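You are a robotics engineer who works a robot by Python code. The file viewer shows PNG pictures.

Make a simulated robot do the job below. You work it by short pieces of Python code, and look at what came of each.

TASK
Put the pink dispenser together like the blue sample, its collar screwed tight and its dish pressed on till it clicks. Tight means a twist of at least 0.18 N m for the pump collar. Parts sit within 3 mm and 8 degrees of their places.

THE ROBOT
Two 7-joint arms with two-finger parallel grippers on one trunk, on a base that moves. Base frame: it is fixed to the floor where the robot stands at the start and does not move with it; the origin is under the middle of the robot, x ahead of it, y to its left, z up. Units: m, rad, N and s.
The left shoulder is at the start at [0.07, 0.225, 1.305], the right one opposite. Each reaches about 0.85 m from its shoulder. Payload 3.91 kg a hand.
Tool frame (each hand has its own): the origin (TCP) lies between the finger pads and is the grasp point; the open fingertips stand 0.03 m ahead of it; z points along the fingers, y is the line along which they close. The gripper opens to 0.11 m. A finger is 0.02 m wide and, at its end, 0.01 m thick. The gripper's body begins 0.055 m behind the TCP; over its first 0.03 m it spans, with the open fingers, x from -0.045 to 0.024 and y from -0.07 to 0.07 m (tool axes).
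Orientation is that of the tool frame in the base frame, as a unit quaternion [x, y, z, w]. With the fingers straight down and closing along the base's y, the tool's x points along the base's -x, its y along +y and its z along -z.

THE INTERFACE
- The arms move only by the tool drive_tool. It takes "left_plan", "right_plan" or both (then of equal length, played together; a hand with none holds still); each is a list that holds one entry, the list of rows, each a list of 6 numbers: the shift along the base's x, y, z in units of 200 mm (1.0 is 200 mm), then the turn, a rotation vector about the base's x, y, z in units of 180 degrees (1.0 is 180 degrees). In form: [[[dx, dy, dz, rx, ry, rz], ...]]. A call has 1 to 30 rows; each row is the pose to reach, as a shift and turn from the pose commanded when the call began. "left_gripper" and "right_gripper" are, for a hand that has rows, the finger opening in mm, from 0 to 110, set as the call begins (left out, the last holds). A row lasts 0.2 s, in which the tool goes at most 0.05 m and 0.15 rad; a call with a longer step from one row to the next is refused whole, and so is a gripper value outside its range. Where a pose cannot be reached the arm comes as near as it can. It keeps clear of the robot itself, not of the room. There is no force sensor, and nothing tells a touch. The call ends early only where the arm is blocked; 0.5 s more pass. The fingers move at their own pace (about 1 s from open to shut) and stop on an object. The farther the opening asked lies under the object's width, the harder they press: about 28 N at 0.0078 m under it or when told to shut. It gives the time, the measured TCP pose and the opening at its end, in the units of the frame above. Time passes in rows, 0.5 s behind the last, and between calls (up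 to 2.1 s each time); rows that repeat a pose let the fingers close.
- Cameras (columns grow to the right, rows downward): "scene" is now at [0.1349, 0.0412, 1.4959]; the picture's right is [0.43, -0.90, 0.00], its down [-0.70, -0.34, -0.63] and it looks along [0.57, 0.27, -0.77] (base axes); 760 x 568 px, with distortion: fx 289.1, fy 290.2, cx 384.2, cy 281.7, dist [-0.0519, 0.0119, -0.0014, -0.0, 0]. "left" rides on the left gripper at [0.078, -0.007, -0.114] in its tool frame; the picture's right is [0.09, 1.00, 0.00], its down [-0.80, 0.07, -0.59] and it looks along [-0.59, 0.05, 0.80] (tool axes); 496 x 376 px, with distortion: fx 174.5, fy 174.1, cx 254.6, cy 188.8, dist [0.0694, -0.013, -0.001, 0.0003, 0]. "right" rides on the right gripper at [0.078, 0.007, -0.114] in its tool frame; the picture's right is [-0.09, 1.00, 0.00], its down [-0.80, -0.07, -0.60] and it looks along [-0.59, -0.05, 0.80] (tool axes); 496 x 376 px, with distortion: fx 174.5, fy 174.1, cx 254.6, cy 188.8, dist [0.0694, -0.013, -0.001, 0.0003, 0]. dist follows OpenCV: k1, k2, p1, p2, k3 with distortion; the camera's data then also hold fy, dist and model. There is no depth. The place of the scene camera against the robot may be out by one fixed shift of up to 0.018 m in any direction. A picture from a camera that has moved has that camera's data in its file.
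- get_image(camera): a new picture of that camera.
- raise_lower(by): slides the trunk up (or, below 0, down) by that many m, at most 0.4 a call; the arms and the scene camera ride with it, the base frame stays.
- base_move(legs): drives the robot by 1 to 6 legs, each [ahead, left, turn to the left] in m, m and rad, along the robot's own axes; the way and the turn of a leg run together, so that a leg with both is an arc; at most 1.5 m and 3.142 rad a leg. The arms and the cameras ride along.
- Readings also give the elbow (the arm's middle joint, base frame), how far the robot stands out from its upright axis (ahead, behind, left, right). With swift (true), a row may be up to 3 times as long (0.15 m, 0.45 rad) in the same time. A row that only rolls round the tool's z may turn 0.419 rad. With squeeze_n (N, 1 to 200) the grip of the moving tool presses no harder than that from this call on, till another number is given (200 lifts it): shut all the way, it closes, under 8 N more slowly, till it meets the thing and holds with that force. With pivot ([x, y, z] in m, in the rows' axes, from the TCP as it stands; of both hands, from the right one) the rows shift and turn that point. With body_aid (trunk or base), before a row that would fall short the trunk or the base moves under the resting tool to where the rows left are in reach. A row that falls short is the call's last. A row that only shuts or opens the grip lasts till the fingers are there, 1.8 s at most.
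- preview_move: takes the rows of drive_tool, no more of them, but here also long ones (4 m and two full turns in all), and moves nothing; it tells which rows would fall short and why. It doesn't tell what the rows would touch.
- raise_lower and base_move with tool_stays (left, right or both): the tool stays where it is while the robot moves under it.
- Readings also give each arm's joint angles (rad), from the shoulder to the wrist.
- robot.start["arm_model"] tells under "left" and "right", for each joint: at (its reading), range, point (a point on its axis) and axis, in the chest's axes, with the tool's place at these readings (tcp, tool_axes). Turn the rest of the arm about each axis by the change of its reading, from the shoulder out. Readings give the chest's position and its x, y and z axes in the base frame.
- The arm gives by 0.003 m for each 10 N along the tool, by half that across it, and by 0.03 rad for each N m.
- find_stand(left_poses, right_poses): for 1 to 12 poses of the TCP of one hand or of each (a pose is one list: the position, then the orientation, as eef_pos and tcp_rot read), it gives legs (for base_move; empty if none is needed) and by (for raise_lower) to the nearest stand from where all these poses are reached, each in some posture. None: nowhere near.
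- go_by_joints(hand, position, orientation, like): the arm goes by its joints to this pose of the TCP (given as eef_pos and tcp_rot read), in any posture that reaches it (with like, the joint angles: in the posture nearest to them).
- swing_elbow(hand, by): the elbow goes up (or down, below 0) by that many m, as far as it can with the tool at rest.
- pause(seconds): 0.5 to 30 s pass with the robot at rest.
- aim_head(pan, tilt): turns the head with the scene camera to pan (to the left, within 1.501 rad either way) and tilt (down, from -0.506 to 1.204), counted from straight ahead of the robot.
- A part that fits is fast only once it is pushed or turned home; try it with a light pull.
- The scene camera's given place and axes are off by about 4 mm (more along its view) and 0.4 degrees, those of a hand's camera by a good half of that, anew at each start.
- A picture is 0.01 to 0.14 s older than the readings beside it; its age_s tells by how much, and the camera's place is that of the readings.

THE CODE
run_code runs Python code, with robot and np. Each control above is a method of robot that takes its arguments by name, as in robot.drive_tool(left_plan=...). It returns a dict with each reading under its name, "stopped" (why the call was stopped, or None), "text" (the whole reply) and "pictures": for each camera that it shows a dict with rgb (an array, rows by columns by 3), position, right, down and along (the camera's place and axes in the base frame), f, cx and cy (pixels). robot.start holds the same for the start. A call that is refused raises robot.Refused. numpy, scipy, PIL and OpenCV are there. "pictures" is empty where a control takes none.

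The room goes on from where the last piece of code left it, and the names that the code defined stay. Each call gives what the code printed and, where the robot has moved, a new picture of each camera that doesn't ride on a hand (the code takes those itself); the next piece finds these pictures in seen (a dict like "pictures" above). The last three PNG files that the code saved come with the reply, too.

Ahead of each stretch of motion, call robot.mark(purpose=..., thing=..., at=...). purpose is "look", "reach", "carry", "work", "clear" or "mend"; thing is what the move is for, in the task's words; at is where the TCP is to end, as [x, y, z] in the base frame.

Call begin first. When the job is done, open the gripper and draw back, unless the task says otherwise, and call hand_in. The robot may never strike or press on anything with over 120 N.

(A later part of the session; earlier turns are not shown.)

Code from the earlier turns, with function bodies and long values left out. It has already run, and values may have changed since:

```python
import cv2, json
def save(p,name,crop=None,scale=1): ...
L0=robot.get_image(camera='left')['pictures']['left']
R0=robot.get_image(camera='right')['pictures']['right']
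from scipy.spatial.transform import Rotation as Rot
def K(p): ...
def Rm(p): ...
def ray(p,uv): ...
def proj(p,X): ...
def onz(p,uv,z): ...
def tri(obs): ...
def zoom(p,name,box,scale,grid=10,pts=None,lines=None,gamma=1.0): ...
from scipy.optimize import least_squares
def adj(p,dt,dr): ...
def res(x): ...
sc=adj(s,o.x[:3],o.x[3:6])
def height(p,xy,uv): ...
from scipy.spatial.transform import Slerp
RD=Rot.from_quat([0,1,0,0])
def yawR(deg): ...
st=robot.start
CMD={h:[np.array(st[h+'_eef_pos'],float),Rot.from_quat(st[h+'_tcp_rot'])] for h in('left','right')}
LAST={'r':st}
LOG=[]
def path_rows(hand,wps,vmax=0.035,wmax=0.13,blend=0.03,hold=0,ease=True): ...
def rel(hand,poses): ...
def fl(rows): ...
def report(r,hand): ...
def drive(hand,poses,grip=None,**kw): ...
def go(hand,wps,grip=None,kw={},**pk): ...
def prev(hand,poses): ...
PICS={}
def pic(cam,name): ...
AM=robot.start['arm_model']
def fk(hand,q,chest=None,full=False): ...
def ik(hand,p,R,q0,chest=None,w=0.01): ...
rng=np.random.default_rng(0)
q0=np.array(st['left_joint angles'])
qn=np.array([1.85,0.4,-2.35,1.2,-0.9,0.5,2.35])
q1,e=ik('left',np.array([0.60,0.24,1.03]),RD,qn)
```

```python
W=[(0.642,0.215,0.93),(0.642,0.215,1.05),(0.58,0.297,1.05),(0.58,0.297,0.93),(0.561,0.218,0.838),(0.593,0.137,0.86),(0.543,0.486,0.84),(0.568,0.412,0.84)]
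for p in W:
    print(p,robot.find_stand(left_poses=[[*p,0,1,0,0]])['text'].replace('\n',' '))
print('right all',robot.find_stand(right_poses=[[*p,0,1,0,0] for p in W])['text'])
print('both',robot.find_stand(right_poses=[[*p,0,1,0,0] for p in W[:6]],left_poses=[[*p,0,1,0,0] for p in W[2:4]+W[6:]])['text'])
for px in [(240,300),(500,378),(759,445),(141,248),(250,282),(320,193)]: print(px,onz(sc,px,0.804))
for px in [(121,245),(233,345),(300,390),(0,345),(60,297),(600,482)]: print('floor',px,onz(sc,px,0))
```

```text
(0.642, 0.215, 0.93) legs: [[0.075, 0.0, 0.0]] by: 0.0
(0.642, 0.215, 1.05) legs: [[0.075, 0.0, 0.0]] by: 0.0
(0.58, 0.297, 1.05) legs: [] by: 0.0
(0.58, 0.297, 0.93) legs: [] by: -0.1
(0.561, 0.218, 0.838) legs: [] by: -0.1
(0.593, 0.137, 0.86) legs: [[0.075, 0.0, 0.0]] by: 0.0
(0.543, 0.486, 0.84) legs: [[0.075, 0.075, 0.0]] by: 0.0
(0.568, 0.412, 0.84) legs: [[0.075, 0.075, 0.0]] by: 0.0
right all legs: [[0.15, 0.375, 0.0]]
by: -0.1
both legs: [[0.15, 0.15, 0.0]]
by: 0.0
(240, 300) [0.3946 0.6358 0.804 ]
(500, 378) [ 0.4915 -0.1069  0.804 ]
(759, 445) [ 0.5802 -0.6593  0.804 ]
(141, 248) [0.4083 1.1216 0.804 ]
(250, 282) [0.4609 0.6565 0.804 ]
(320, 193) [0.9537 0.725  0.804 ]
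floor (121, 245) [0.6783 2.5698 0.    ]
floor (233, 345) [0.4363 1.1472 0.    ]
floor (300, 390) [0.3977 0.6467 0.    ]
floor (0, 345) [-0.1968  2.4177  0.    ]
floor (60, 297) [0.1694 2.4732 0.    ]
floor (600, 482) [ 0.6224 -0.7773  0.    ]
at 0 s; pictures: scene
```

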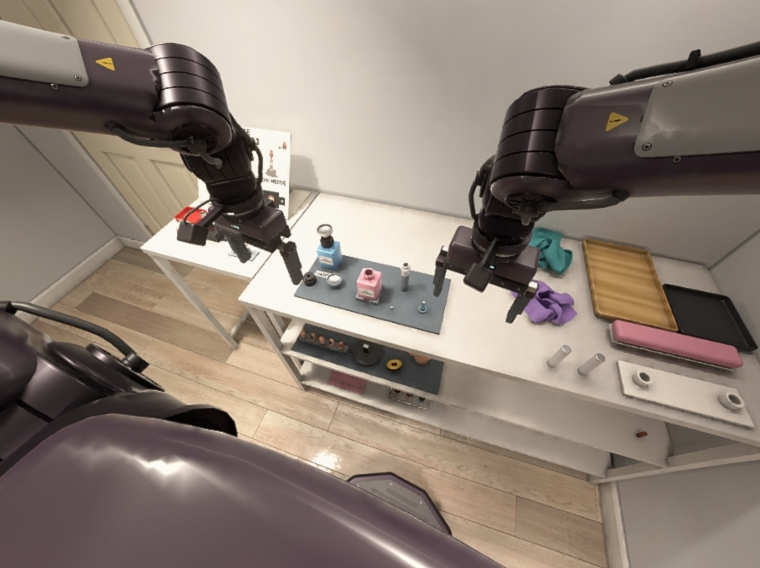

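```python
for z in (0.1,0.2,0.3):
    print(z,onz(R0,(232,27),z),onz(R0,(263,23),z),onz(L0,(155,33),z),onz(L0,(195,40),z),onz(L0,(222,24),z),onz(sc,(392,473),z),onz(sc,(425,490),z))
ch=np.array(st['chest position'])+[0.09,0.25,0]
qr=np.array([1.9,0.1,-2.3,1.3,-0.86,0.6,-2.8]); 
for p in W[:6]:
    for yaw in (0,-20):
        q,e=ik('right',np.array(p),yawR(yaw),np.array(st['right_joint angles']),chest=ch); print('R',p,yaw,np.round(q,2),round(e,4))
for p in W[2:4]+W[6:]:
    q,e=ik('left',np.array(p),RD,qn,chest=ch); print('L',p,np.round(q,2),round(e,4))
# previews from here of the same motions relative to the trunk
d=np.array([0.09,0.25,0])
prev('right',[(np.array(p)-d,yawR(0)) for p in [(0.62,0.23,1.03)]+W[:6]])
prev('right',[(np.array(p)-d,yawR(-15)) for p in [(0.62,0.23,1.03)]+W[:6]])
prev('left',[(np.array(p)-d,RD) for p in [(0.543,0.486,0.98),(0.543,0.486,0.84),(0.543,0.486,1.0),(0.58,0.297,1.0),(0.58,0.297,0.93)]])
```

```text
0.1 [ 0.2537 -0.0722  0.1   ] [0.2533 0.0742 0.1   ] [ 0.2485 -0.1215  0.1   ] [0.2519 0.0641 0.1   ] [0.1831 0.197  0.1   ] [0.2631 0.0639 0.1   ] [ 0.2663 -0.0797  0.1   ]
0.2 [ 0.2635 -0.0635  0.2   ] [0.2631 0.0702 0.2   ] [ 0.2513 -0.0796  0.2   ] [0.2544 0.0898 0.2   ] [0.1916 0.2112 0.2   ] [0.254  0.0618 0.2   ] [ 0.2569 -0.0715  0.2   ]
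0.3 [ 0.2732 -0.0547  0.3   ] [0.2729 0.0662 0.3   ] [ 0.2541 -0.0378  0.3   ] [0.257  0.1155 0.3   ] [0.2001 0.2254 0.3   ] [0.2448 0.0597 0.3   ] [ 0.2475 -0.0633  0.3   ]
R (0.642, 0.215, 0.93) 0 [ 1.91 -0.1  -2.55  1.39 -0.61  0.42 -2.98] 0.4276
R (0.642, 0.215, 0.93) -20 [ 1.81 -0.06 -2.48  1.22 -0.74  0.51 -2.97] 0.0001
R (0.642, 0.215, 1.05) 0 [ 2.21 -0.07 -2.55  1.5  -0.56  0.64 -2.98] 0.2921
R (0.642, 0.215, 1.05) -20 [ 2.08 -0.   -2.41  1.36 -0.83  0.66 -2.97] 0.0
R (0.58, 0.297, 1.05) 0 [ 2.19 -0.18 -2.4   1.48 -0.65  0.67 -2.98] 0.0
R (0.58, 0.297, 1.05) -20 [ 2.09 -0.12 -2.26  1.45 -0.87  0.6  -2.77] 0.0
R (0.58, 0.297, 0.93) 0 [ 1.9  -0.27 -2.53  1.35 -0.57  0.51 -2.98] 0.0001
R (0.58, 0.297, 0.93) -20 [ 1.82 -0.19 -2.38  1.31 -0.78  0.44 -2.79] 0.0
R (0.561, 0.218, 0.838) 0 [ 1.72 -0.11 -2.55  1.45 -0.62  0.19 -2.98] 0.2989
R (0.561, 0.218, 0.838) -20 [ 1.65 -0.04 -2.49  1.38 -0.67  0.23 -2.87] 0.0
R (0.593, 0.137, 0.86) 0 [ 1.79  0.05 -2.55  1.55 -0.69  0.13 -2.98] 0.6097
R (0.593, 0.137, 0.86) -20 [ 1.74  0.13 -2.55  1.44 -0.64  0.26 -2.98] 0.0573
L (0.58, 0.297, 1.05) [ 1.99  0.23 -2.11  1.61 -1.12  0.39  2.93] 0.0001
L (0.58, 0.297, 0.93) [ 1.73  0.17 -2.2   1.48 -0.99  0.21  2.89] 0.0001
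L (0.543, 0.486, 0.84) [ 1.66  0.6  -2.44  1.63 -0.75  0.03  2.58] 0.0001
L (0.568, 0.412, 0.84) [ 1.6   0.4  -2.35  1.5  -0.8   0.08  2.69] 0.0001
right hand would fall short: row 1, 2, 3, 4, 6, 7 (row 1: joint 3, 7 at its end (1 is at the shoulder); short by 0.019 m and 0.0 rad; another posture of the arm reaches the last pose; with body_aid the robot looks for a place from which the rows are in reach)
right hand would fall short: row 7 (row 7: joint 3, 7 at its end (1 is at the shoulder); short by 0.031 m and 0.0 rad; another posture of the arm reaches the last pose; with body_aid the robot looks for a place from which the rows are in reach)
left hand would fall short: row 2, 3, 4, 5 (row 2: joint 1, 2 at its end (1 is at the shoulder); short by 0.085 m and 0.0 rad; the last pose is in reach with the trunk moved by 0.1 m; with body_aid the robot looks for a place from which the rows are in reach)
at 0 s; pictures: scene
```

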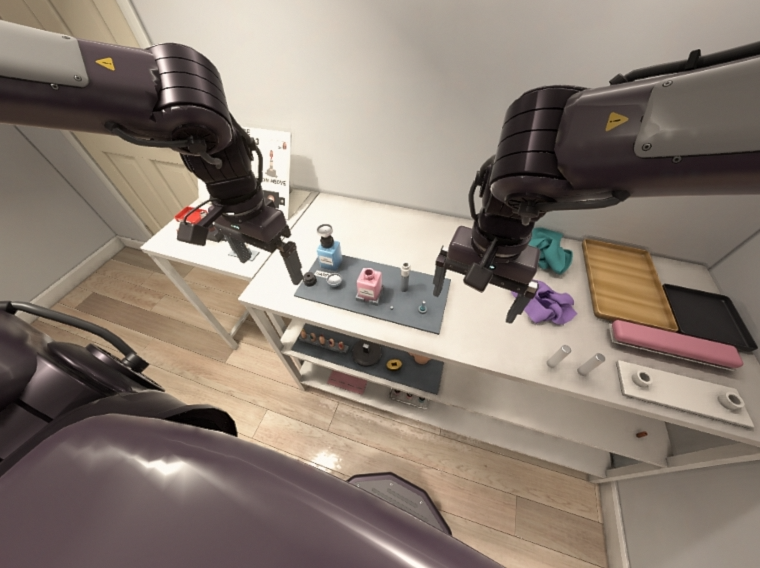

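```python
for d in (np.array([0.08,0.38,0]),np.array([0.08,0.33,0])):
    print(d)
    seq=[((0.62,0.23,1.03),-60),(W[0],-60),(W[1],-60),(W[2],-60),(W[3],-60),((0.561,0.218,0.96),-60),(W[4],-60),((0.58,0.297,0.96),-60),(W[5],-60),((0.58,0.297,1.0),-60),((0.543,0.486,0.98),-30),((0.543,0.486,0.84),-30),((0.543,0.486,0.98),-30),((0.58,0.297,1.0),-30),((0.58,0.297,0.93),-30)]
    prev('right',[(np.array(p)-d,yawR(y)) for p,y in seq])
    prev('right',[(np.array((0.58,0.297,0.93))-d,yawR(y)) for y in (-30,-120,-210,-300,-340,-360)])
    ch=np.array(st['chest position'])+d
    for p,y in seq:
        q,e=ik('right',np.array(p),yawR(y),np.array([1.8,0.2,-2.3,1.3,-0.86,0.5,-2.5]),chest=ch); print('R',p,y,np.round(q,2),round(e,4))
```

```text
[0.08 0.38 0.  ]
every row is in reach
right hand would fall short: row 3, 4, 5, 6 (row 3: joint 3, 7 at its end (1 is at the shoulder); short by 0.002 m and 2.827 rad; another posture of the arm reaches the last pose; with body_aid the robot looks for a place from which the rows are in reach)
R (0.62, 0.23, 1.03) -60 [ 2.03  0.35 -2.35  1.53 -0.98  0.46 -2.52] 0.0
R (0.642, 0.215, 0.93) -60 [ 1.8   0.29 -2.42  1.32 -0.84  0.39 -2.58] 0.0
R (0.642, 0.215, 1.05) -60 [ 2.06  0.34 -2.37  1.44 -1.    0.53 -2.59] 0.0
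R (0.58, 0.297, 1.05) -60 [ 2.06  0.28 -2.22  1.65 -1.03  0.43 -2.34] 0.0
R (0.58, 0.297, 0.93) -60 [ 1.81  0.21 -2.32  1.52 -0.88  0.26 -2.35] 0.0
R (0.561, 0.218, 0.96) -60 [ 1.95  0.45 -2.39  1.73 -0.88  0.24 -2.44] 0.0001
R (0.561, 0.218, 0.838) -60 [ 1.65  0.34 -2.45  1.5  -0.72  0.13 -2.49] 0.0
R (0.58, 0.297, 0.96) -60 [ 1.87  0.23 -2.3   1.56 -0.92  0.3  -2.34] 0.0
R (0.593, 0.137, 0.86) -60 [ 1.72  0.47 -2.53  1.44 -0.7   0.23 -2.66] 0.0
R (0.58, 0.297, 1.0) -60 [ 1.96  0.26 -2.26  1.61 -0.97  0.35 -2.34] 0.0
R (0.543, 0.486, 0.98) -30 [ 1.88 -0.28 -2.22  1.29 -0.92  0.48 -2.57] 0.0
R (0.543, 0.486, 0.84) -30 [ 1.5  -0.38 -2.39  0.97 -0.84  0.35 -2.67] 0.0001
R (0.543, 0.486, 0.98) -30 [ 1.88 -0.28 -2.22  1.29 -0.92  0.48 -2.57] 0.0
R (0.58, 0.297, 1.0) -30 [ 2.02  0.21 -2.36  1.63 -0.86  0.4  -2.8 ] 0.0
R (0.58, 0.297, 0.93) -30 [ 1.87  0.16 -2.42  1.54 -0.78  0.31 -2.81] 0.0
[0.08 0.33 0.  ]
right hand would fall short: row 11, 12, 13 (row 11: the arm would meet the robot's body; short by 0.011 m and 0.035 rad; another posture of the arm reaches the last pose; with body_aid the robot looks for a place from which the rows are in reach)
right hand would fall short: row 3, 4, 5, 6 (row 3: joint 3, 7 at its end (1 is at the shoulder); short by 0.002 m and 2.705 rad; another posture of the arm reaches the last pose; with body_aid the robot looks for a place from which the rows are in reach)
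R (0.62, 0.23, 1.03) -60 [ 2.    0.24 -2.29  1.47 -1.    0.47 -2.45] 0.0
R (0.642, 0.215, 0.93) -60 [ 1.77  0.18 -2.38  1.27 -0.87  0.4  -2.51] 0.0
R (0.642, 0.215, 1.05) -60 [ 2.03  0.23 -2.32  1.39 -1.01  0.54 -2.52] 0.0
R (0.58, 0.297, 1.05) -60 [ 2.02  0.15 -2.17  1.56 -1.05  0.45 -2.28] 0.0
R (0.58, 0.297, 0.93) -60 [ 1.77  0.09 -2.27  1.43 -0.91  0.29 -2.3 ] 0.0
R (0.561, 0.218, 0.96) -60 [ 1.91  0.33 -2.32  1.69 -0.91  0.25 -2.35] 0.0
R (0.561, 0.218, 0.838) -60 [ 1.62  0.23 -2.4   1.45 -0.76  0.14 -2.41] 0.0
R (0.58, 0.297, 0.96) -60 [ 1.84  0.11 -2.25  1.47 -0.95  0.32 -2.29] 0.0
R (0.593, 0.137, 0.86) -60 [ 1.7   0.38 -2.47  1.43 -0.73  0.22 -2.57] 0.0
R (0.58, 0.297, 1.0) -60 [ 1.92  0.13 -2.21  1.52 -0.99  0.38 -2.28] 0.0
R (0.543, 0.486, 0.98) -30 [ 1.64 -0.38 -1.95  0.94 -1.27  0.29 -2.84] 0.0009
R (0.543, 0.486, 0.84) -30 [ 1.29 -0.38 -2.01  0.74 -1.1   0.05 -2.98] 0.1486
R (0.543, 0.486, 0.98) -30 [ 1.64 -0.38 -1.95  0.94 -1.27  0.29 -2.84] 0.0009
R (0.58, 0.297, 1.0) -30 [ 1.99  0.09 -2.31  1.54 -0.88  0.43 -2.74] 0.0
R (0.58, 0.297, 0.93) -30 [ 1.83  0.04 -2.37  1.45 -0.8   0.35 -2.75] 0.0
at 0 s; pictures: scene
```

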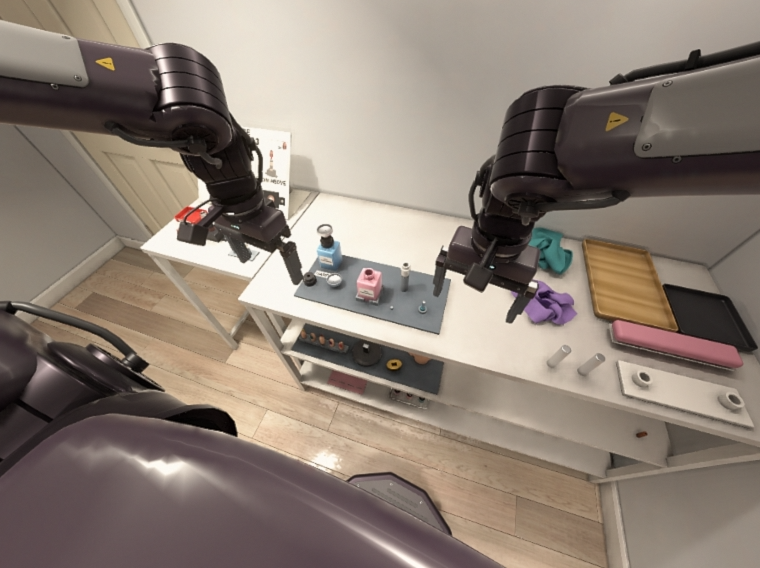

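```python
robot.mark(purpose='reach',thing='pump body',at=[0.642,0.215,0.935])
r=robot.base_move(legs=[[0.08,0.39,0.0]]); LAST['r']=r
print(r['text'])
for h in('left','right'): CMD[h]=[np.array(r[h+'_eef_pos'],float),Rot.from_quat(r[h+'_tcp_rot'])]
R1=pic('right','R1'); L1=pic('left','L1'); s1=pic('scene','s1')
save(R1,'a.png',None,2.5); save(L1,'b.png',None,2.5)
```

```text
t: 3.0
left_eef_pos: [0.4475, 0.7422, 1.1408]
left_tcp_rot: [0.005, 1.0, 0.0, 0.0]
left_width: 0.11
left_joint angles: [0.012, 2.272, -0.021, 2.227, -1.089, 0.532, 2.351]
left_elbow: [0.1765, 0.8379, 1.4978]
right_eef_pos: [0.5282, 0.3954, 1.1351]
right_tcp_rot: [0.006, 1.0, 0.0, -0.001]
right_width: 0.11
right_joint angles: [2.375, 0.038, -2.192, 1.745, -0.859, 0.696, -3.005]
right_elbow: [0.3672, 0.1579, 1.5135]
trunk travel left (down, up): [-0.8, 0.14]
robot x, y, heading: [0.0827, 0.3818, -0.014]
stands out: [0.489, 0.265, 0.535, 0.293]
chest position: [0.0885, 0.383, 1.3038]
chest axes: [[0.9999, -0.012, -0.0031], [0.012, 0.9999, -0.0001], [0.0031, 0.0001, 1.0]]
head pan, tilt: [0.449, 0.881]
at 3 s; pictures: scene, a.png, b.png
```

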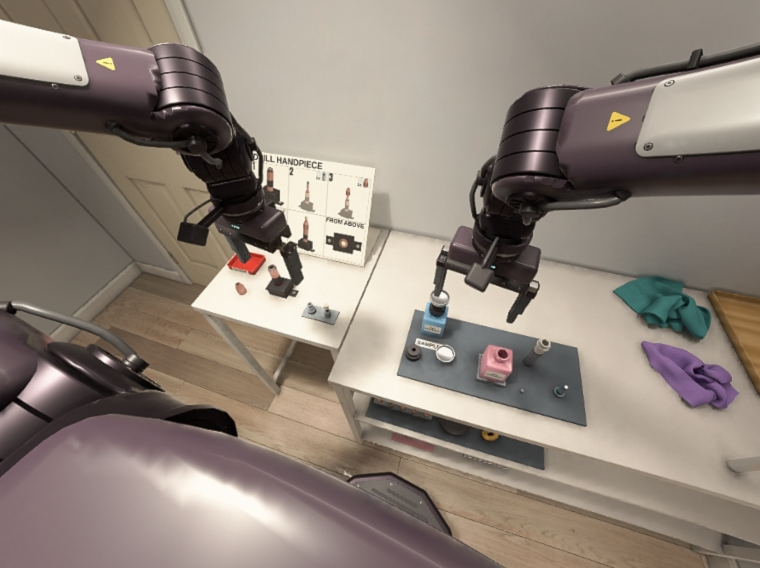

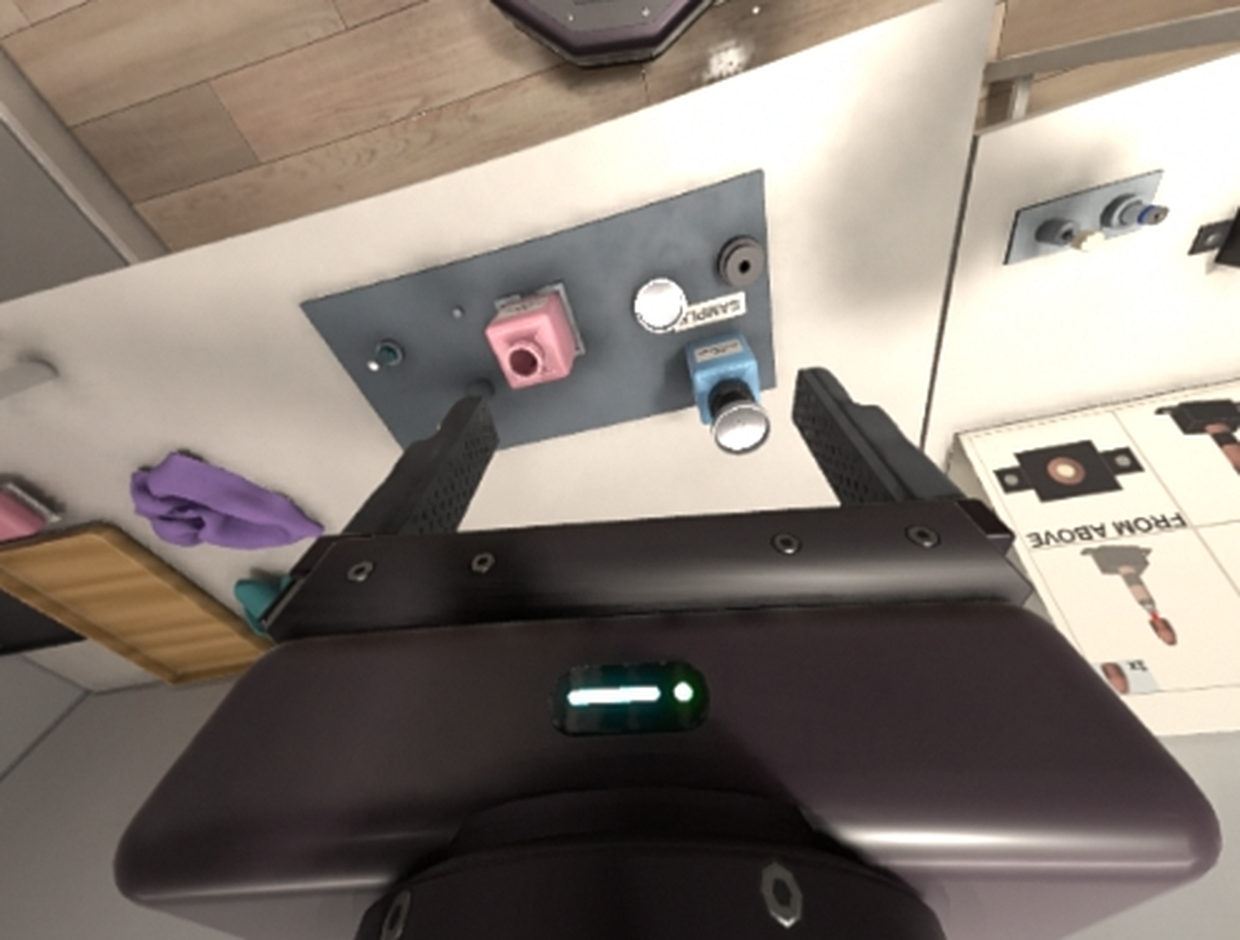

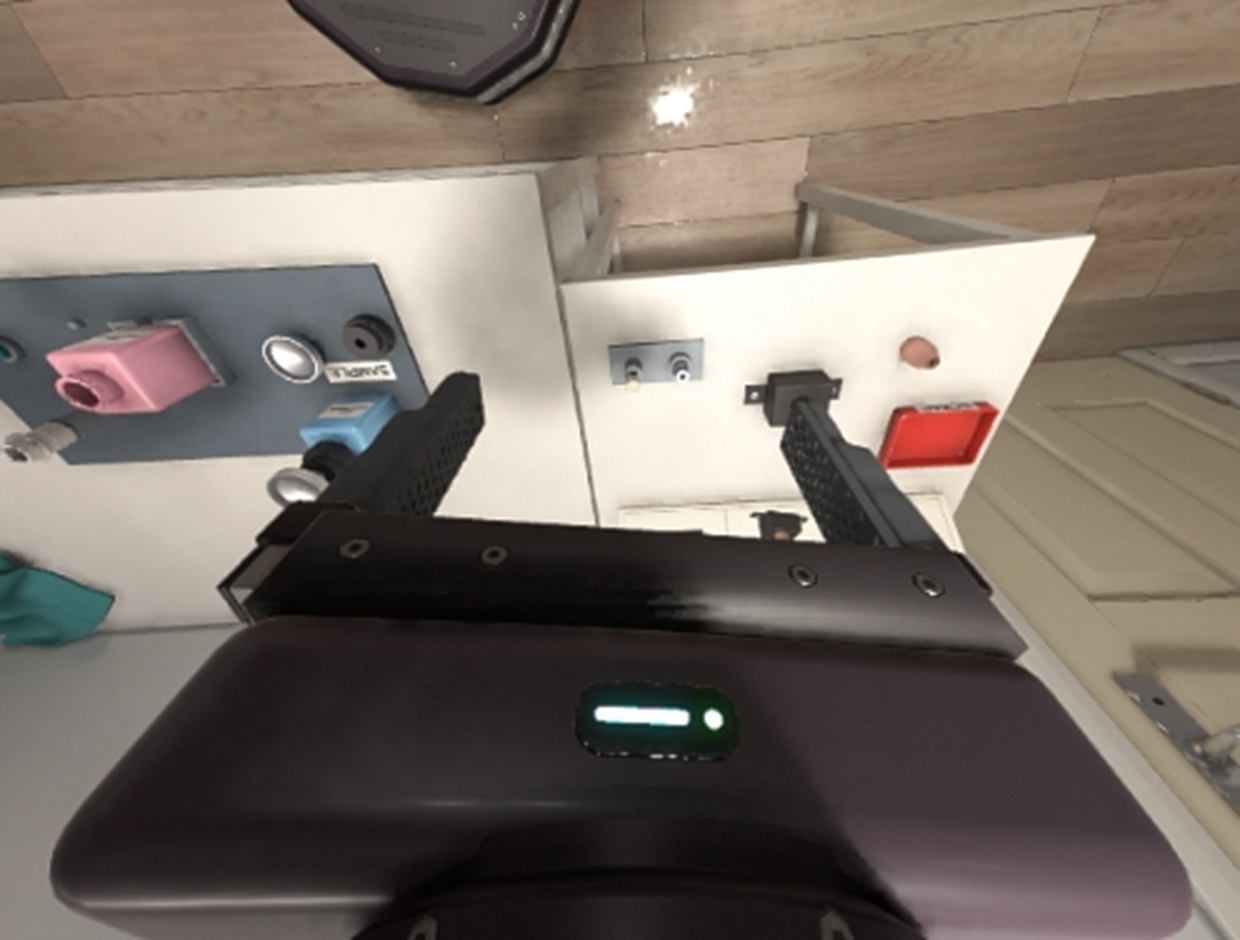

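```python
Y=yawR(-60)
r=go('right',[((0.615,0.255,1.01),Y)],grip=60)
R2=pic('right','R2'); save(R2,'a.png',(60,20,440,230),3.5)
```

```text
right t 5.5 stopped None pos [0.6166 0.2591 1.0081] err mm [ 1.6  4.1 -1.9] rot err deg [-0.04  0.16 -0.  ] w 0.0598 
  q [1.962, 0.318, -2.278, 1.531, -1.005, 0.391, -2.482] trunk [-0.8, 0.14]
at 6 s; pictures: scene, a.png
```

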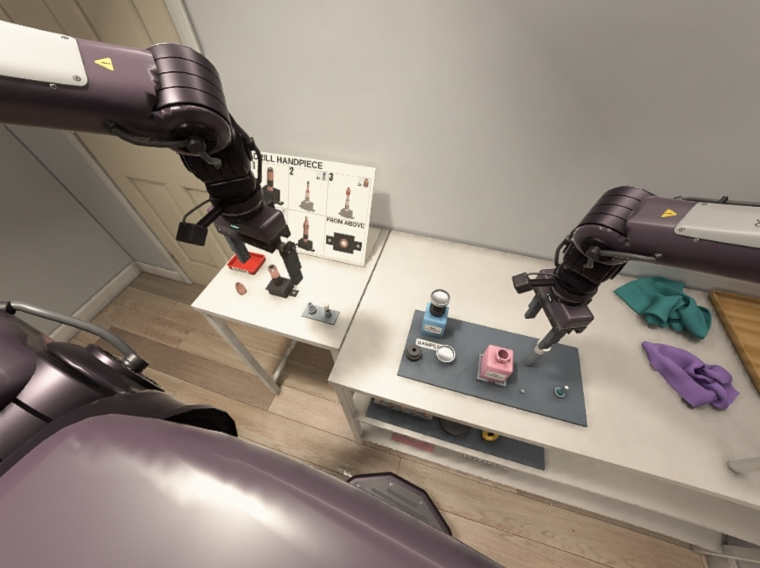

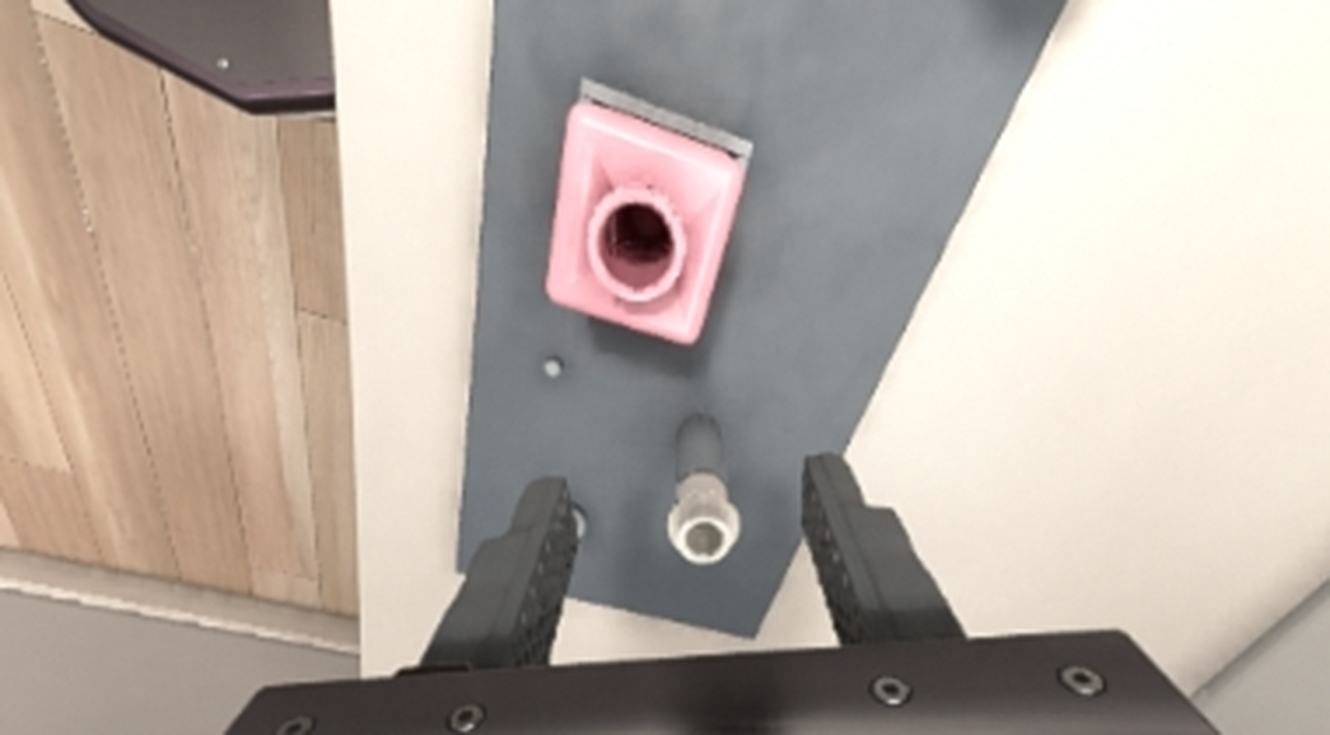

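```python
print(r['text'])
for h in('left','right'):
    a=fk(h,r[h+'_joint angles']); print(h,a[0],np.array(r[h+'_eef_pos'])-a[0])
for n in ('R1','R2'):
    p=PICS[n]; print(n,p['R'].inv().apply(p['position']-p['tcp']),p['R'].inv().apply(np.array([p['right'],p['down'],p['along']])))
print(s1['position'],seen['scene']['position'],s1['along'],seen['scene']['along'])
zoom(R2,'a.png',(200,35,290,125),12)
zoom(R2,'b.png',(200,115,290,195),12)
```

```text
t: 5.5
left_eef_pos: [0.4466, 0.7449, 1.1384]
left_tcp_rot: [0.005, 1.0, -0.002, 0.0]
left_width: 0.11
left_joint angles: [0.017, 2.271, -0.026, 2.227, -1.091, 0.534, 2.347]
left_elbow: [0.1753, 0.8391, 1.4982]
right_eef_pos: [0.6166, 0.2591, 1.0081]
right_tcp_rot: [0.5, 0.866, -0.001, -0.001]
right_width: 0.0598
right_joint angles: [1.962, 0.318, -2.278, 1.531, -1.005, 0.391, -2.482]
right_elbow: [0.4219, 0.0742, 1.4027]
right joints allow a turn about the tool's z of: [5.585, -0.698]
trunk travel left (down, up): [-0.8, 0.14]
robot x, y, heading: [0.0827, 0.382, -0.014]
stands out: [0.594, 0.265, 0.537, 0.38]
chest position: [0.0899, 0.3852, 1.3029]
chest axes: [[0.9999, -0.0119, -0.0036], [0.0119, 0.9999, -0.0013], [0.0037, 0.0013, 1.0]]
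head pan, tilt: [0.45, 0.881]
left [0.4433 0.7434 1.1394] [ 0.0033  0.0015 -0.001 ]
right [0.6139 0.2571 1.0086] [ 0.0027  0.002  -0.0005]
R1 [ 0.0768  0.0081 -0.1123] [[-0.089   0.996   0.0001]
 [-0.8008 -0.0714 -0.5946]
 [-0.5923 -0.053   0.804 ]]
R2 [ 0.0785  0.0077 -0.1133] [[-0.0897  0.996   0.0016]
 [-0.7995 -0.0711 -0.5964]
 [-0.594  -0.0548  0.8027]]
[0.22   0.4205 1.496 ] [0.2208 0.4225 1.4954] [ 0.5735  0.2692 -0.7737] [ 0.573   0.2684 -0.7743]
at 6 s; pictures: a.png, b.png
```

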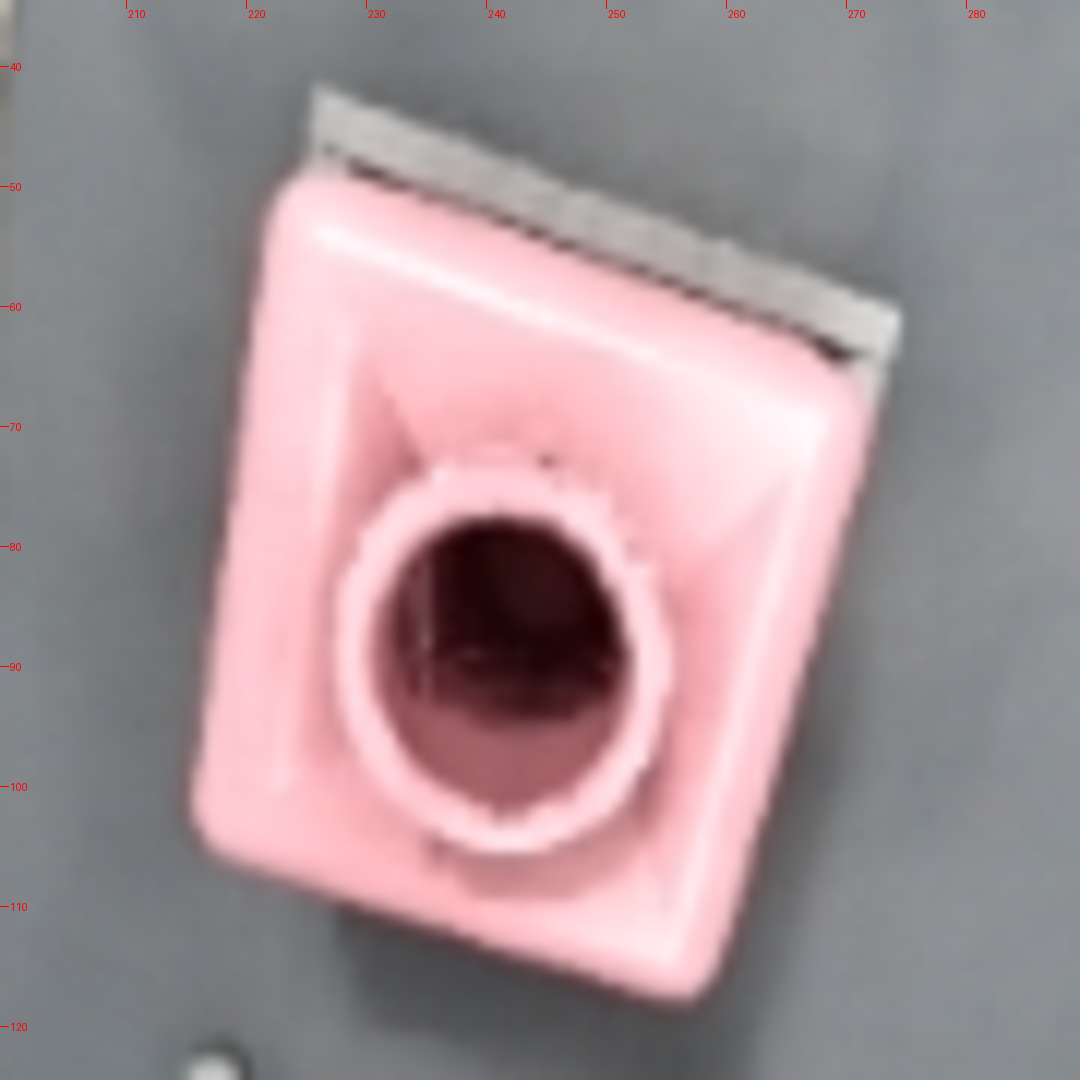

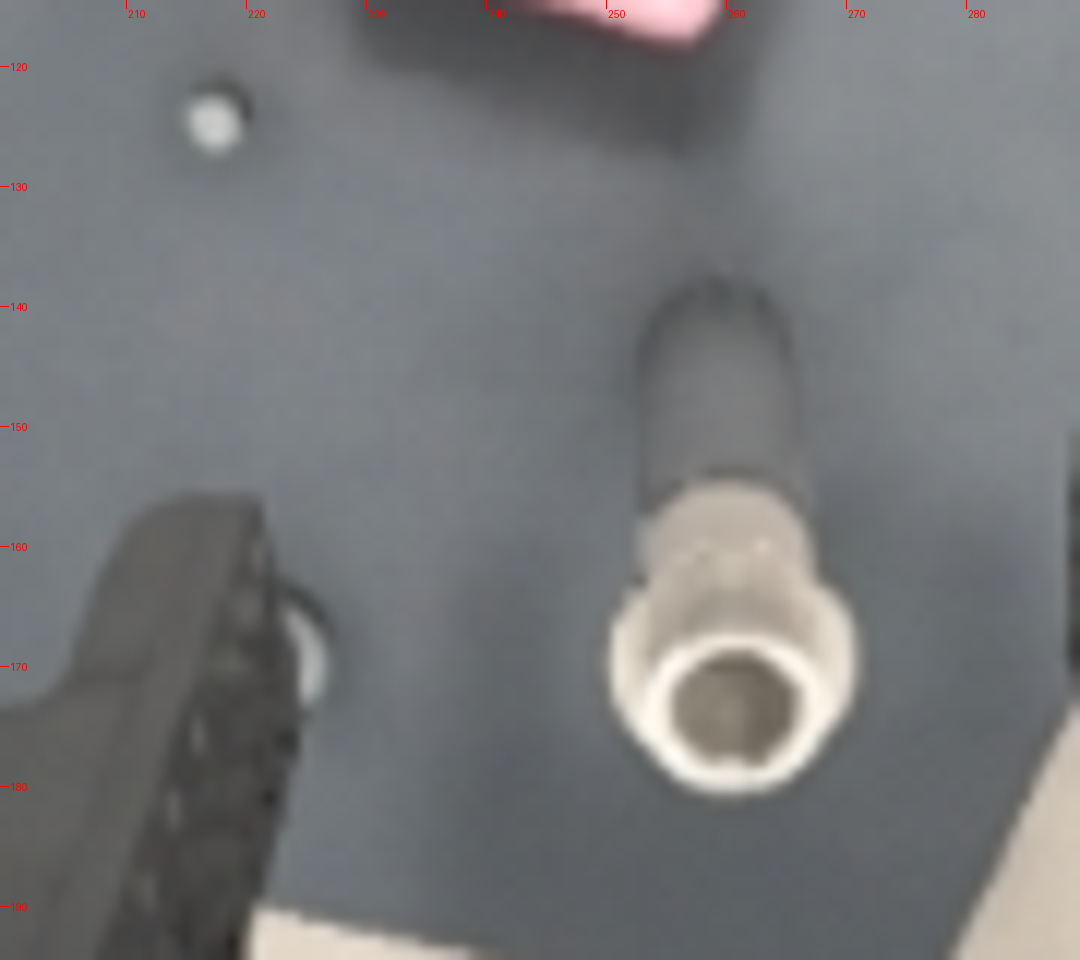

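```python
from scipy.ndimage import map_coordinates, gaussian_filter
def circ(c,rad,n=48,a0=0,a1=360):
    a=np.radians(np.linspace(a0,a1,n)); return np.c_[c[0]+rad*np.cos(a),c[1]+rad*np.sin(a),np.full(n,c[2])]
def gray(p,ch=None):
    g=p['rgb'].astype(float); return g.mean(2) if ch is None else g@np.array(ch,float)
def edges(p,c,rad,pol,a0=0,a1=360,n=40,win=2.0,ch=None,thr=4):
    """pol=+1: brighter outside"""
    g=gray(p,ch); X=circ(c,rad,n,a0,a1); uv=proj(p,X); uo=proj(p,circ(c,rad*1.02,n,a0,a1))
    tg=proj(p,circ(c,rad,n,a0+1,a1+1))-uv; nr=np.c_[tg[:,1],-tg[:,0]]; nr/=np.linalg.norm(nr,axis=1)[:,None]
    nr*=np.sign(((uo-uv)*nr).sum(1))[:,None]
    ts=np.arange(-win,win+.01,0.1); out=[]
    for u,m in zip(uv,nr):
        q=u+np.outer(np.r_[ts-0.5,ts+0.5],m); v=map_coordinates(g,[q[:,1],q[:,0]],order=3,mode='nearest')
        d=pol*(v[len(ts):]-v[:len(ts)]); k=d.argmax()
        if 0<k<len(ts)-1 and d[k]>thr: out.append(u+ts[k]*m)
    return np.array(out)
def fit_on_z(p,c,rad,pol,it=3,fixr=False,**k):
    c=np.array(c,float)
    for i in range(it):
        E=edges(p,c,rad,pol,**k); Q=np.array([onz(p,e,c[2])[:2] for e in E])
        o=least_squares(lambda x:np.linalg.norm(Q-x[:2],axis=1)-(rad if fixr else x[2]),[c[0],c[1],rad],loss='soft_l1',f_scale=0.0003)
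        c[:2]=o.x[:2]; rad=rad if fixr else o.x[2]
    return c,rad,np.std(o.fun),E
c,rad,sd,E=fit_on_z(R2,onz(R2,(241.5,89.8),0.907),0.011,+1); print('mouth in',c,rad,sd); uvm=proj(R2,c)
c2,rad2,sd,E2=fit_on_z(R2,onz(R2,(260.7,173.4),0.914),0.0075,+1); print('bore',c2,rad2,sd); uvp=proj(R2,c2)
c3,rad3,sd,E3=fit_on_z(R2,onz(R2,(260.5,173.8),0.914),0.0105,-1,a0=-130,a1=10); print('top outer',c3,rad3,sd)
zoom(R2,'a.png',(200,65,290,195),8,pts=np.r_[E,E2,E3])
s2=seen['scene']; PICS['s2']=s2
zoom(s1,'b.png',(465,325,590,410),10)
zoom(L1,'c.png',(0,115,110,195),11)
print(cv2.phaseCorrelate(gray(s1)[150:420,280:470],gray(s2)[150:420,280:470]), proj(s2,[0.55,0.45,0.806])-proj(s1,[0.55,0.45,0.806]))
```

```text
mouth in [0.5827 0.2987 0.907 ] 0.011192263911388998 0.00021396532086411614
bore [0.6448 0.2184 0.914 ] 0.0075265509031383565 0.00027768083591685834
top outer [0.6451 0.2177 0.914 ] 0.010804752481483675 8.581517717179559e-05
((-0.09654098921210164, -0.13248264970005152), 0.8632868778040855) [0.4608 0.2046]
at 6 s; pictures: a.png, b.png, c.png
```

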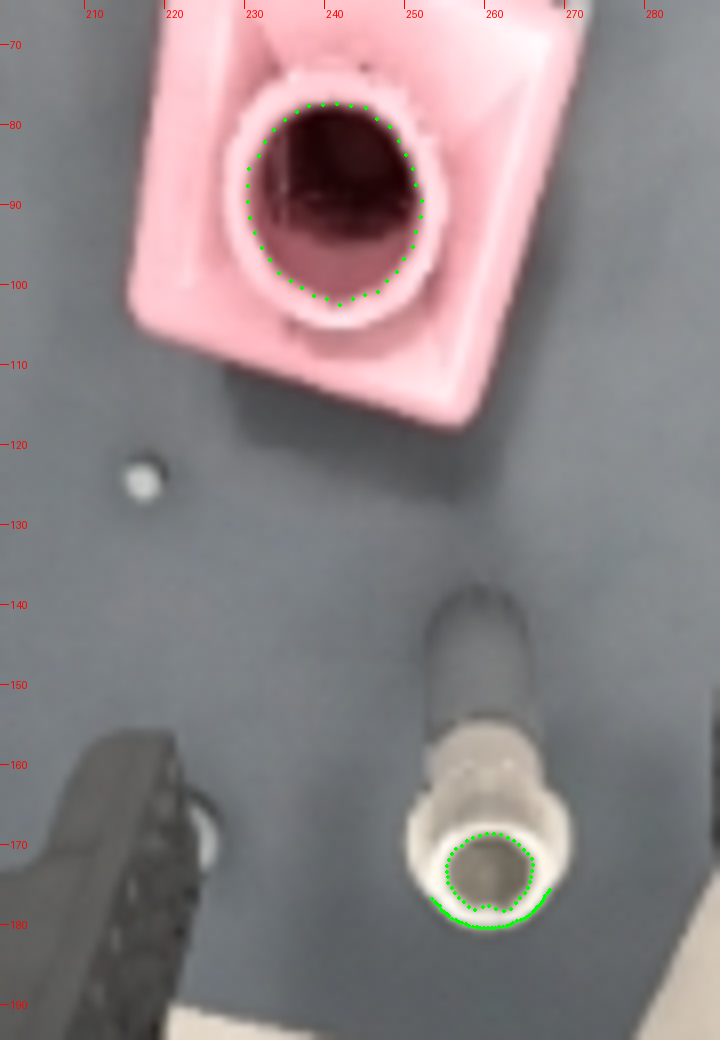

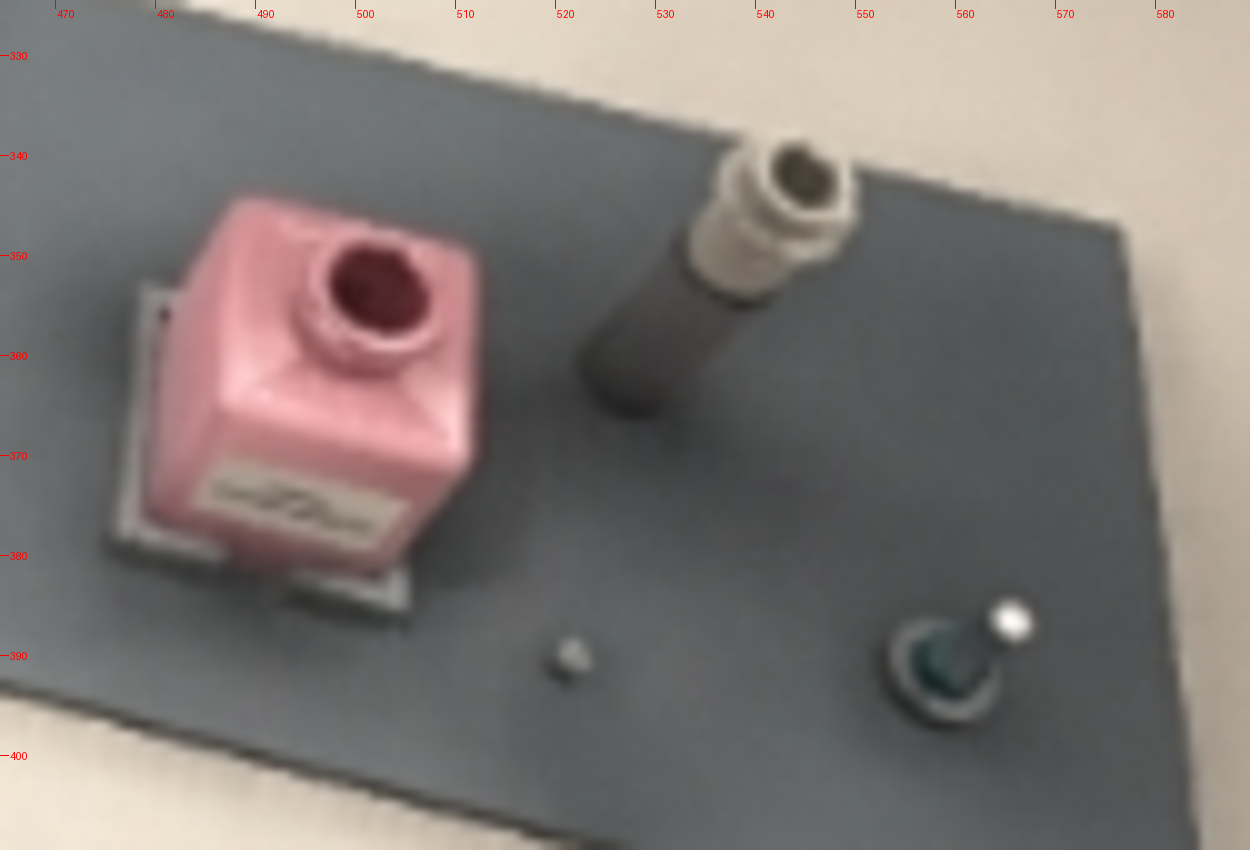

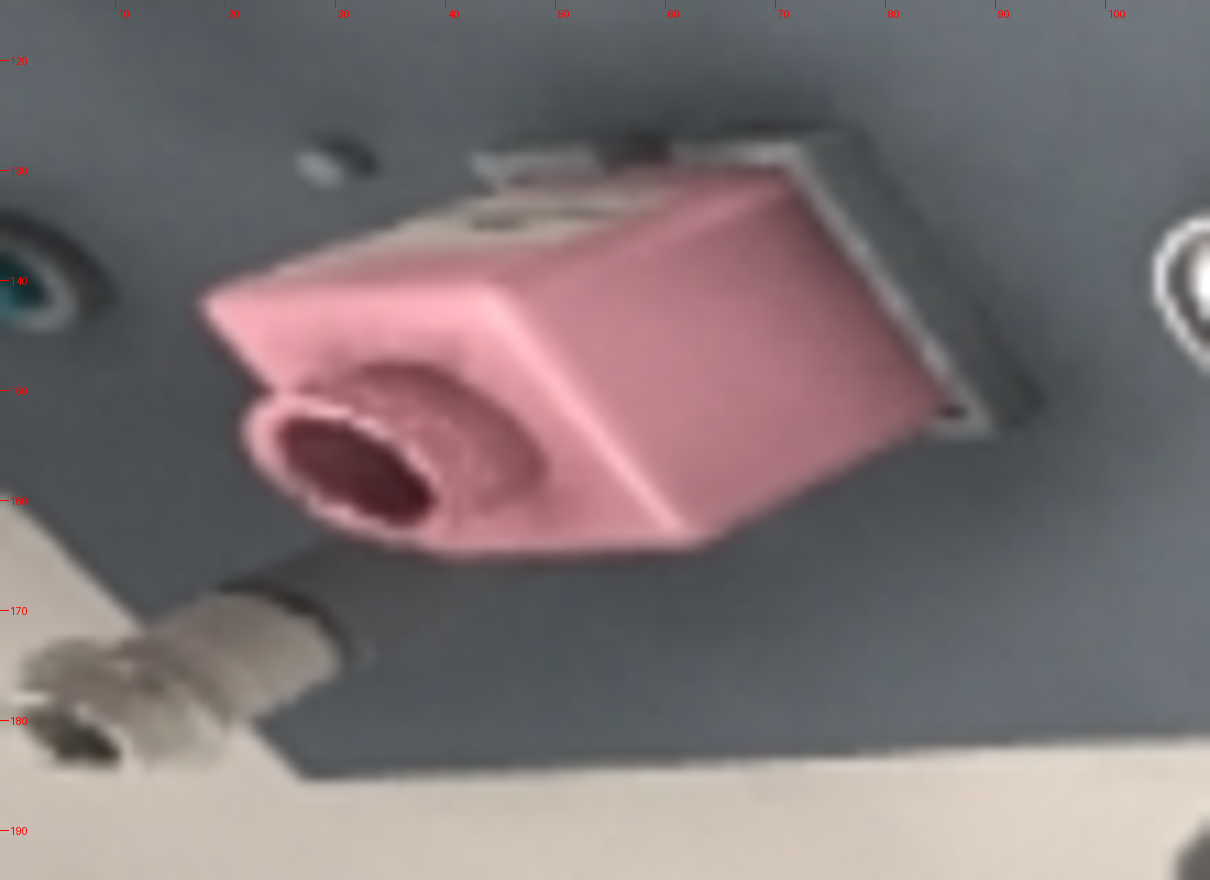

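```python
zoom(R2,'a.png',(175,140,245,220),14,gamma=0.55)
zoom(R2,'b.png',(275,135,345,215),14,gamma=0.55)
zoom(R0,'c.png',(130,135,400,225),5,gamma=0.55)
```

```text
at 6 s; pictures: a.png, b.png, c.png
```

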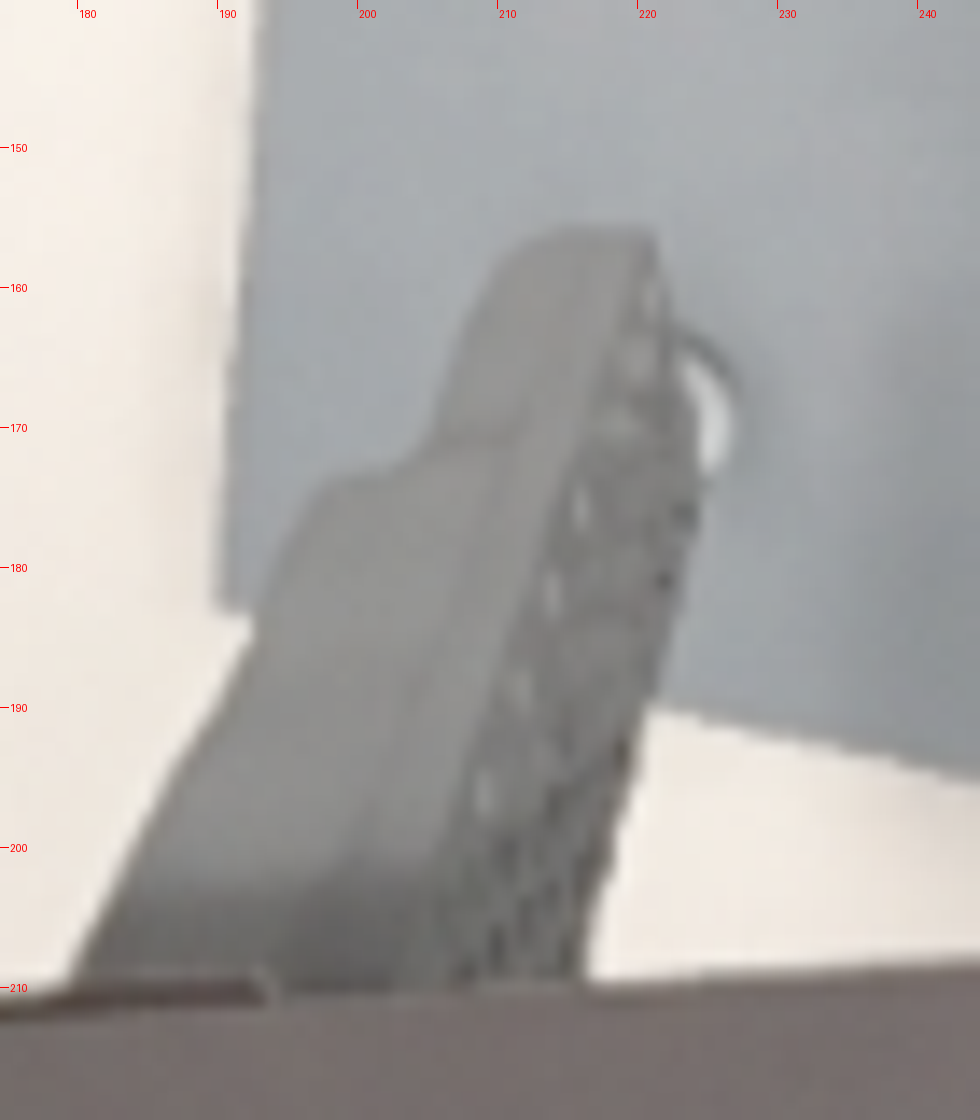

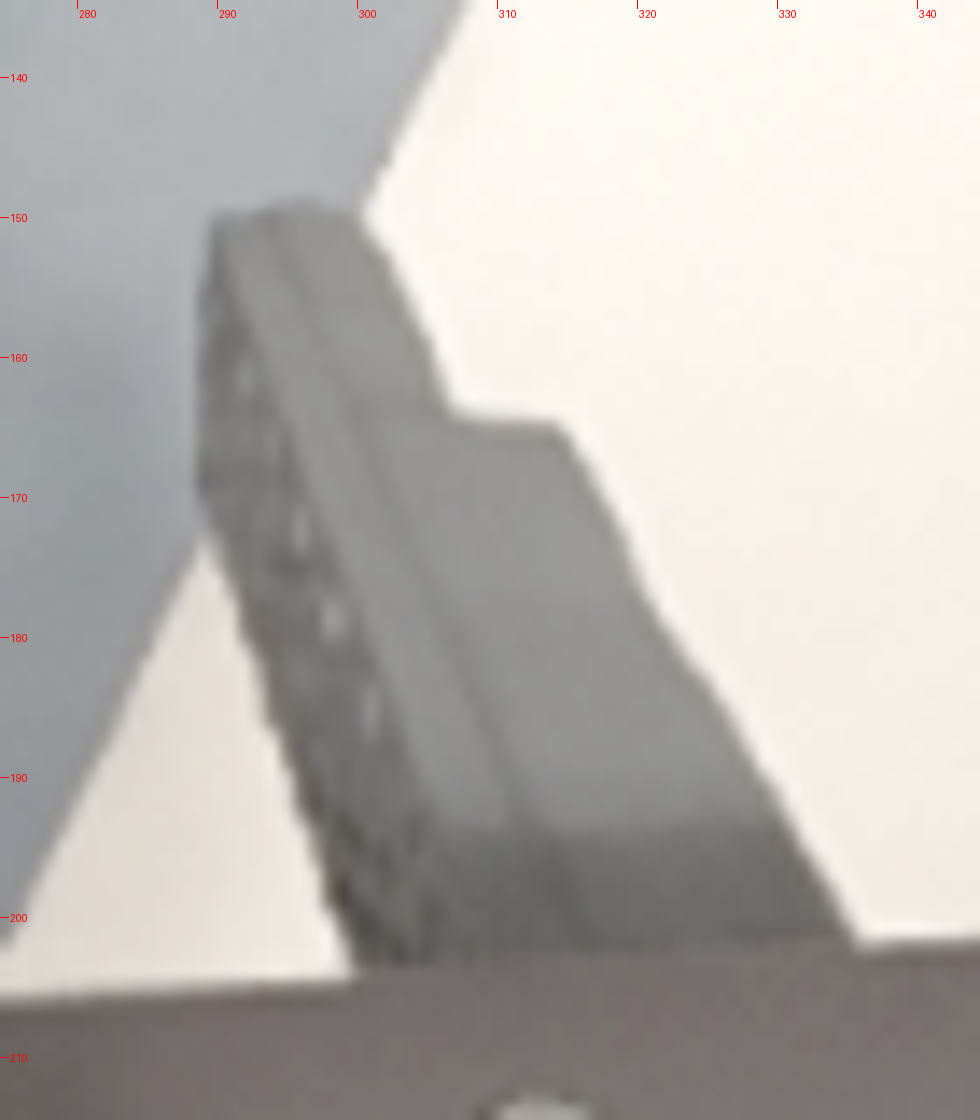

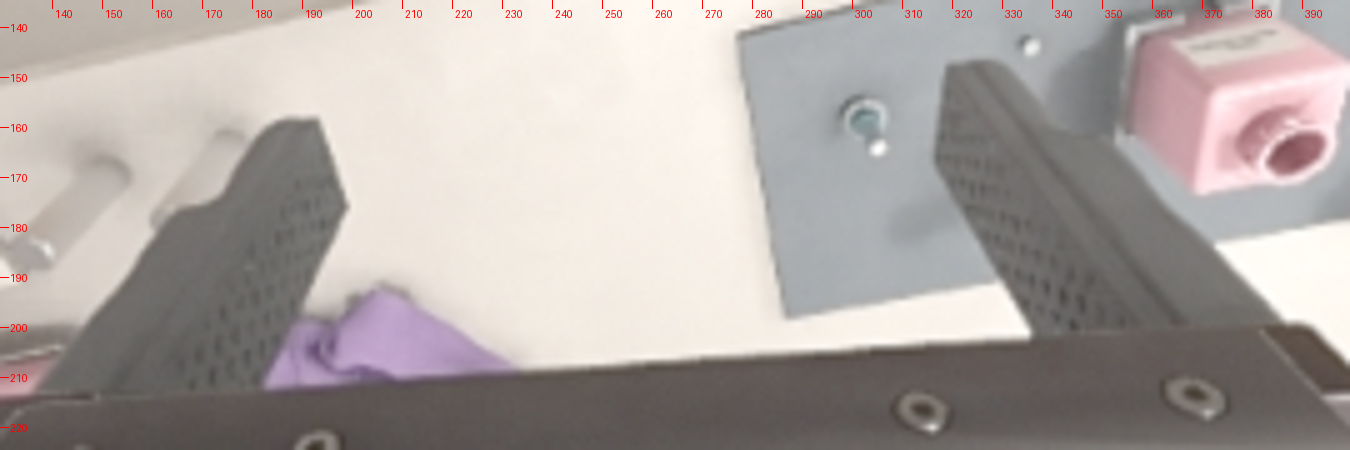

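```python
# nominal camera in tool frame
CT=dict(R2); CT['position']=np.array([0.078,0.0073,-0.1138]); CT['right']=np.array([-0.0892,0.996,0.0005]); CT['down']=np.array([-0.8002,-0.0713,-0.5955]); CT['along']=np.array([-0.5931,-0.0535,0.8034])
for n,p,rr in(('R0',R0,st),):
    Rr=Rot.from_quat(rr['right_tcp_rot']); print(Rr.inv().apply(p['position']-np.array(rr['right_eef_pos'])),Rr.inv().apply(np.array([p['right'],p['down'],p['along']])))
front=[(-0.055,(193.3,158.0)),(0.055,(318.9,147.2)),(-0.0299,(221.2,155.6)),(0.0299,(289.6,149.7))]
back=[(-0.055,(199.0,175.8)),(0.055,(316.4,166.3)),(-0.0299,(224.8,173.8)),(0.0299,(288.3,169.0))]
for L in(front,back):
    o=least_squares(lambda x:np.concatenate([proj(CT,[x[0],x[1]+y,x[2]])-uv for y,uv in L]),[0.01,0,0.03]); print(o.x,o.fun)
    o=least_squares(lambda x:np.concatenate([proj(CT,[x[0],x[1]+y+np.sign(y)*x[3],x[2]])-uv for y,uv in L]),[0.01,0,0.03,0]); print(o.x,o.fun)
```

```text
[ 0.0766  0.0071 -0.1147] [[-0.0882  0.9961  0.0005]
 [-0.8007 -0.0706 -0.5949]
 [-0.5925 -0.0529  0.8038]]
[0.012  0.0016 0.0286] [-0.011  -0.2858  0.235   0.0268  0.0921  0.0048 -0.3165  0.2464]
[0.0113 0.0015 0.0302 0.0005] [ 0.0996 -0.2939  0.115   0.0381 -0.1192  0.0212 -0.0954  0.2268]
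[-0.0065  0.0014  0.028 ] [-0.1886 -0.1277 -0.1456  0.3057  0.1735 -0.0442  0.1672 -0.1425]
[-0.0064  0.0014  0.028  -0.    ] [-0.191  -0.1275 -0.143   0.3054  0.178  -0.0445  0.1625 -0.1421]
at 6 s; pictures: none, as the robot has not moved
```

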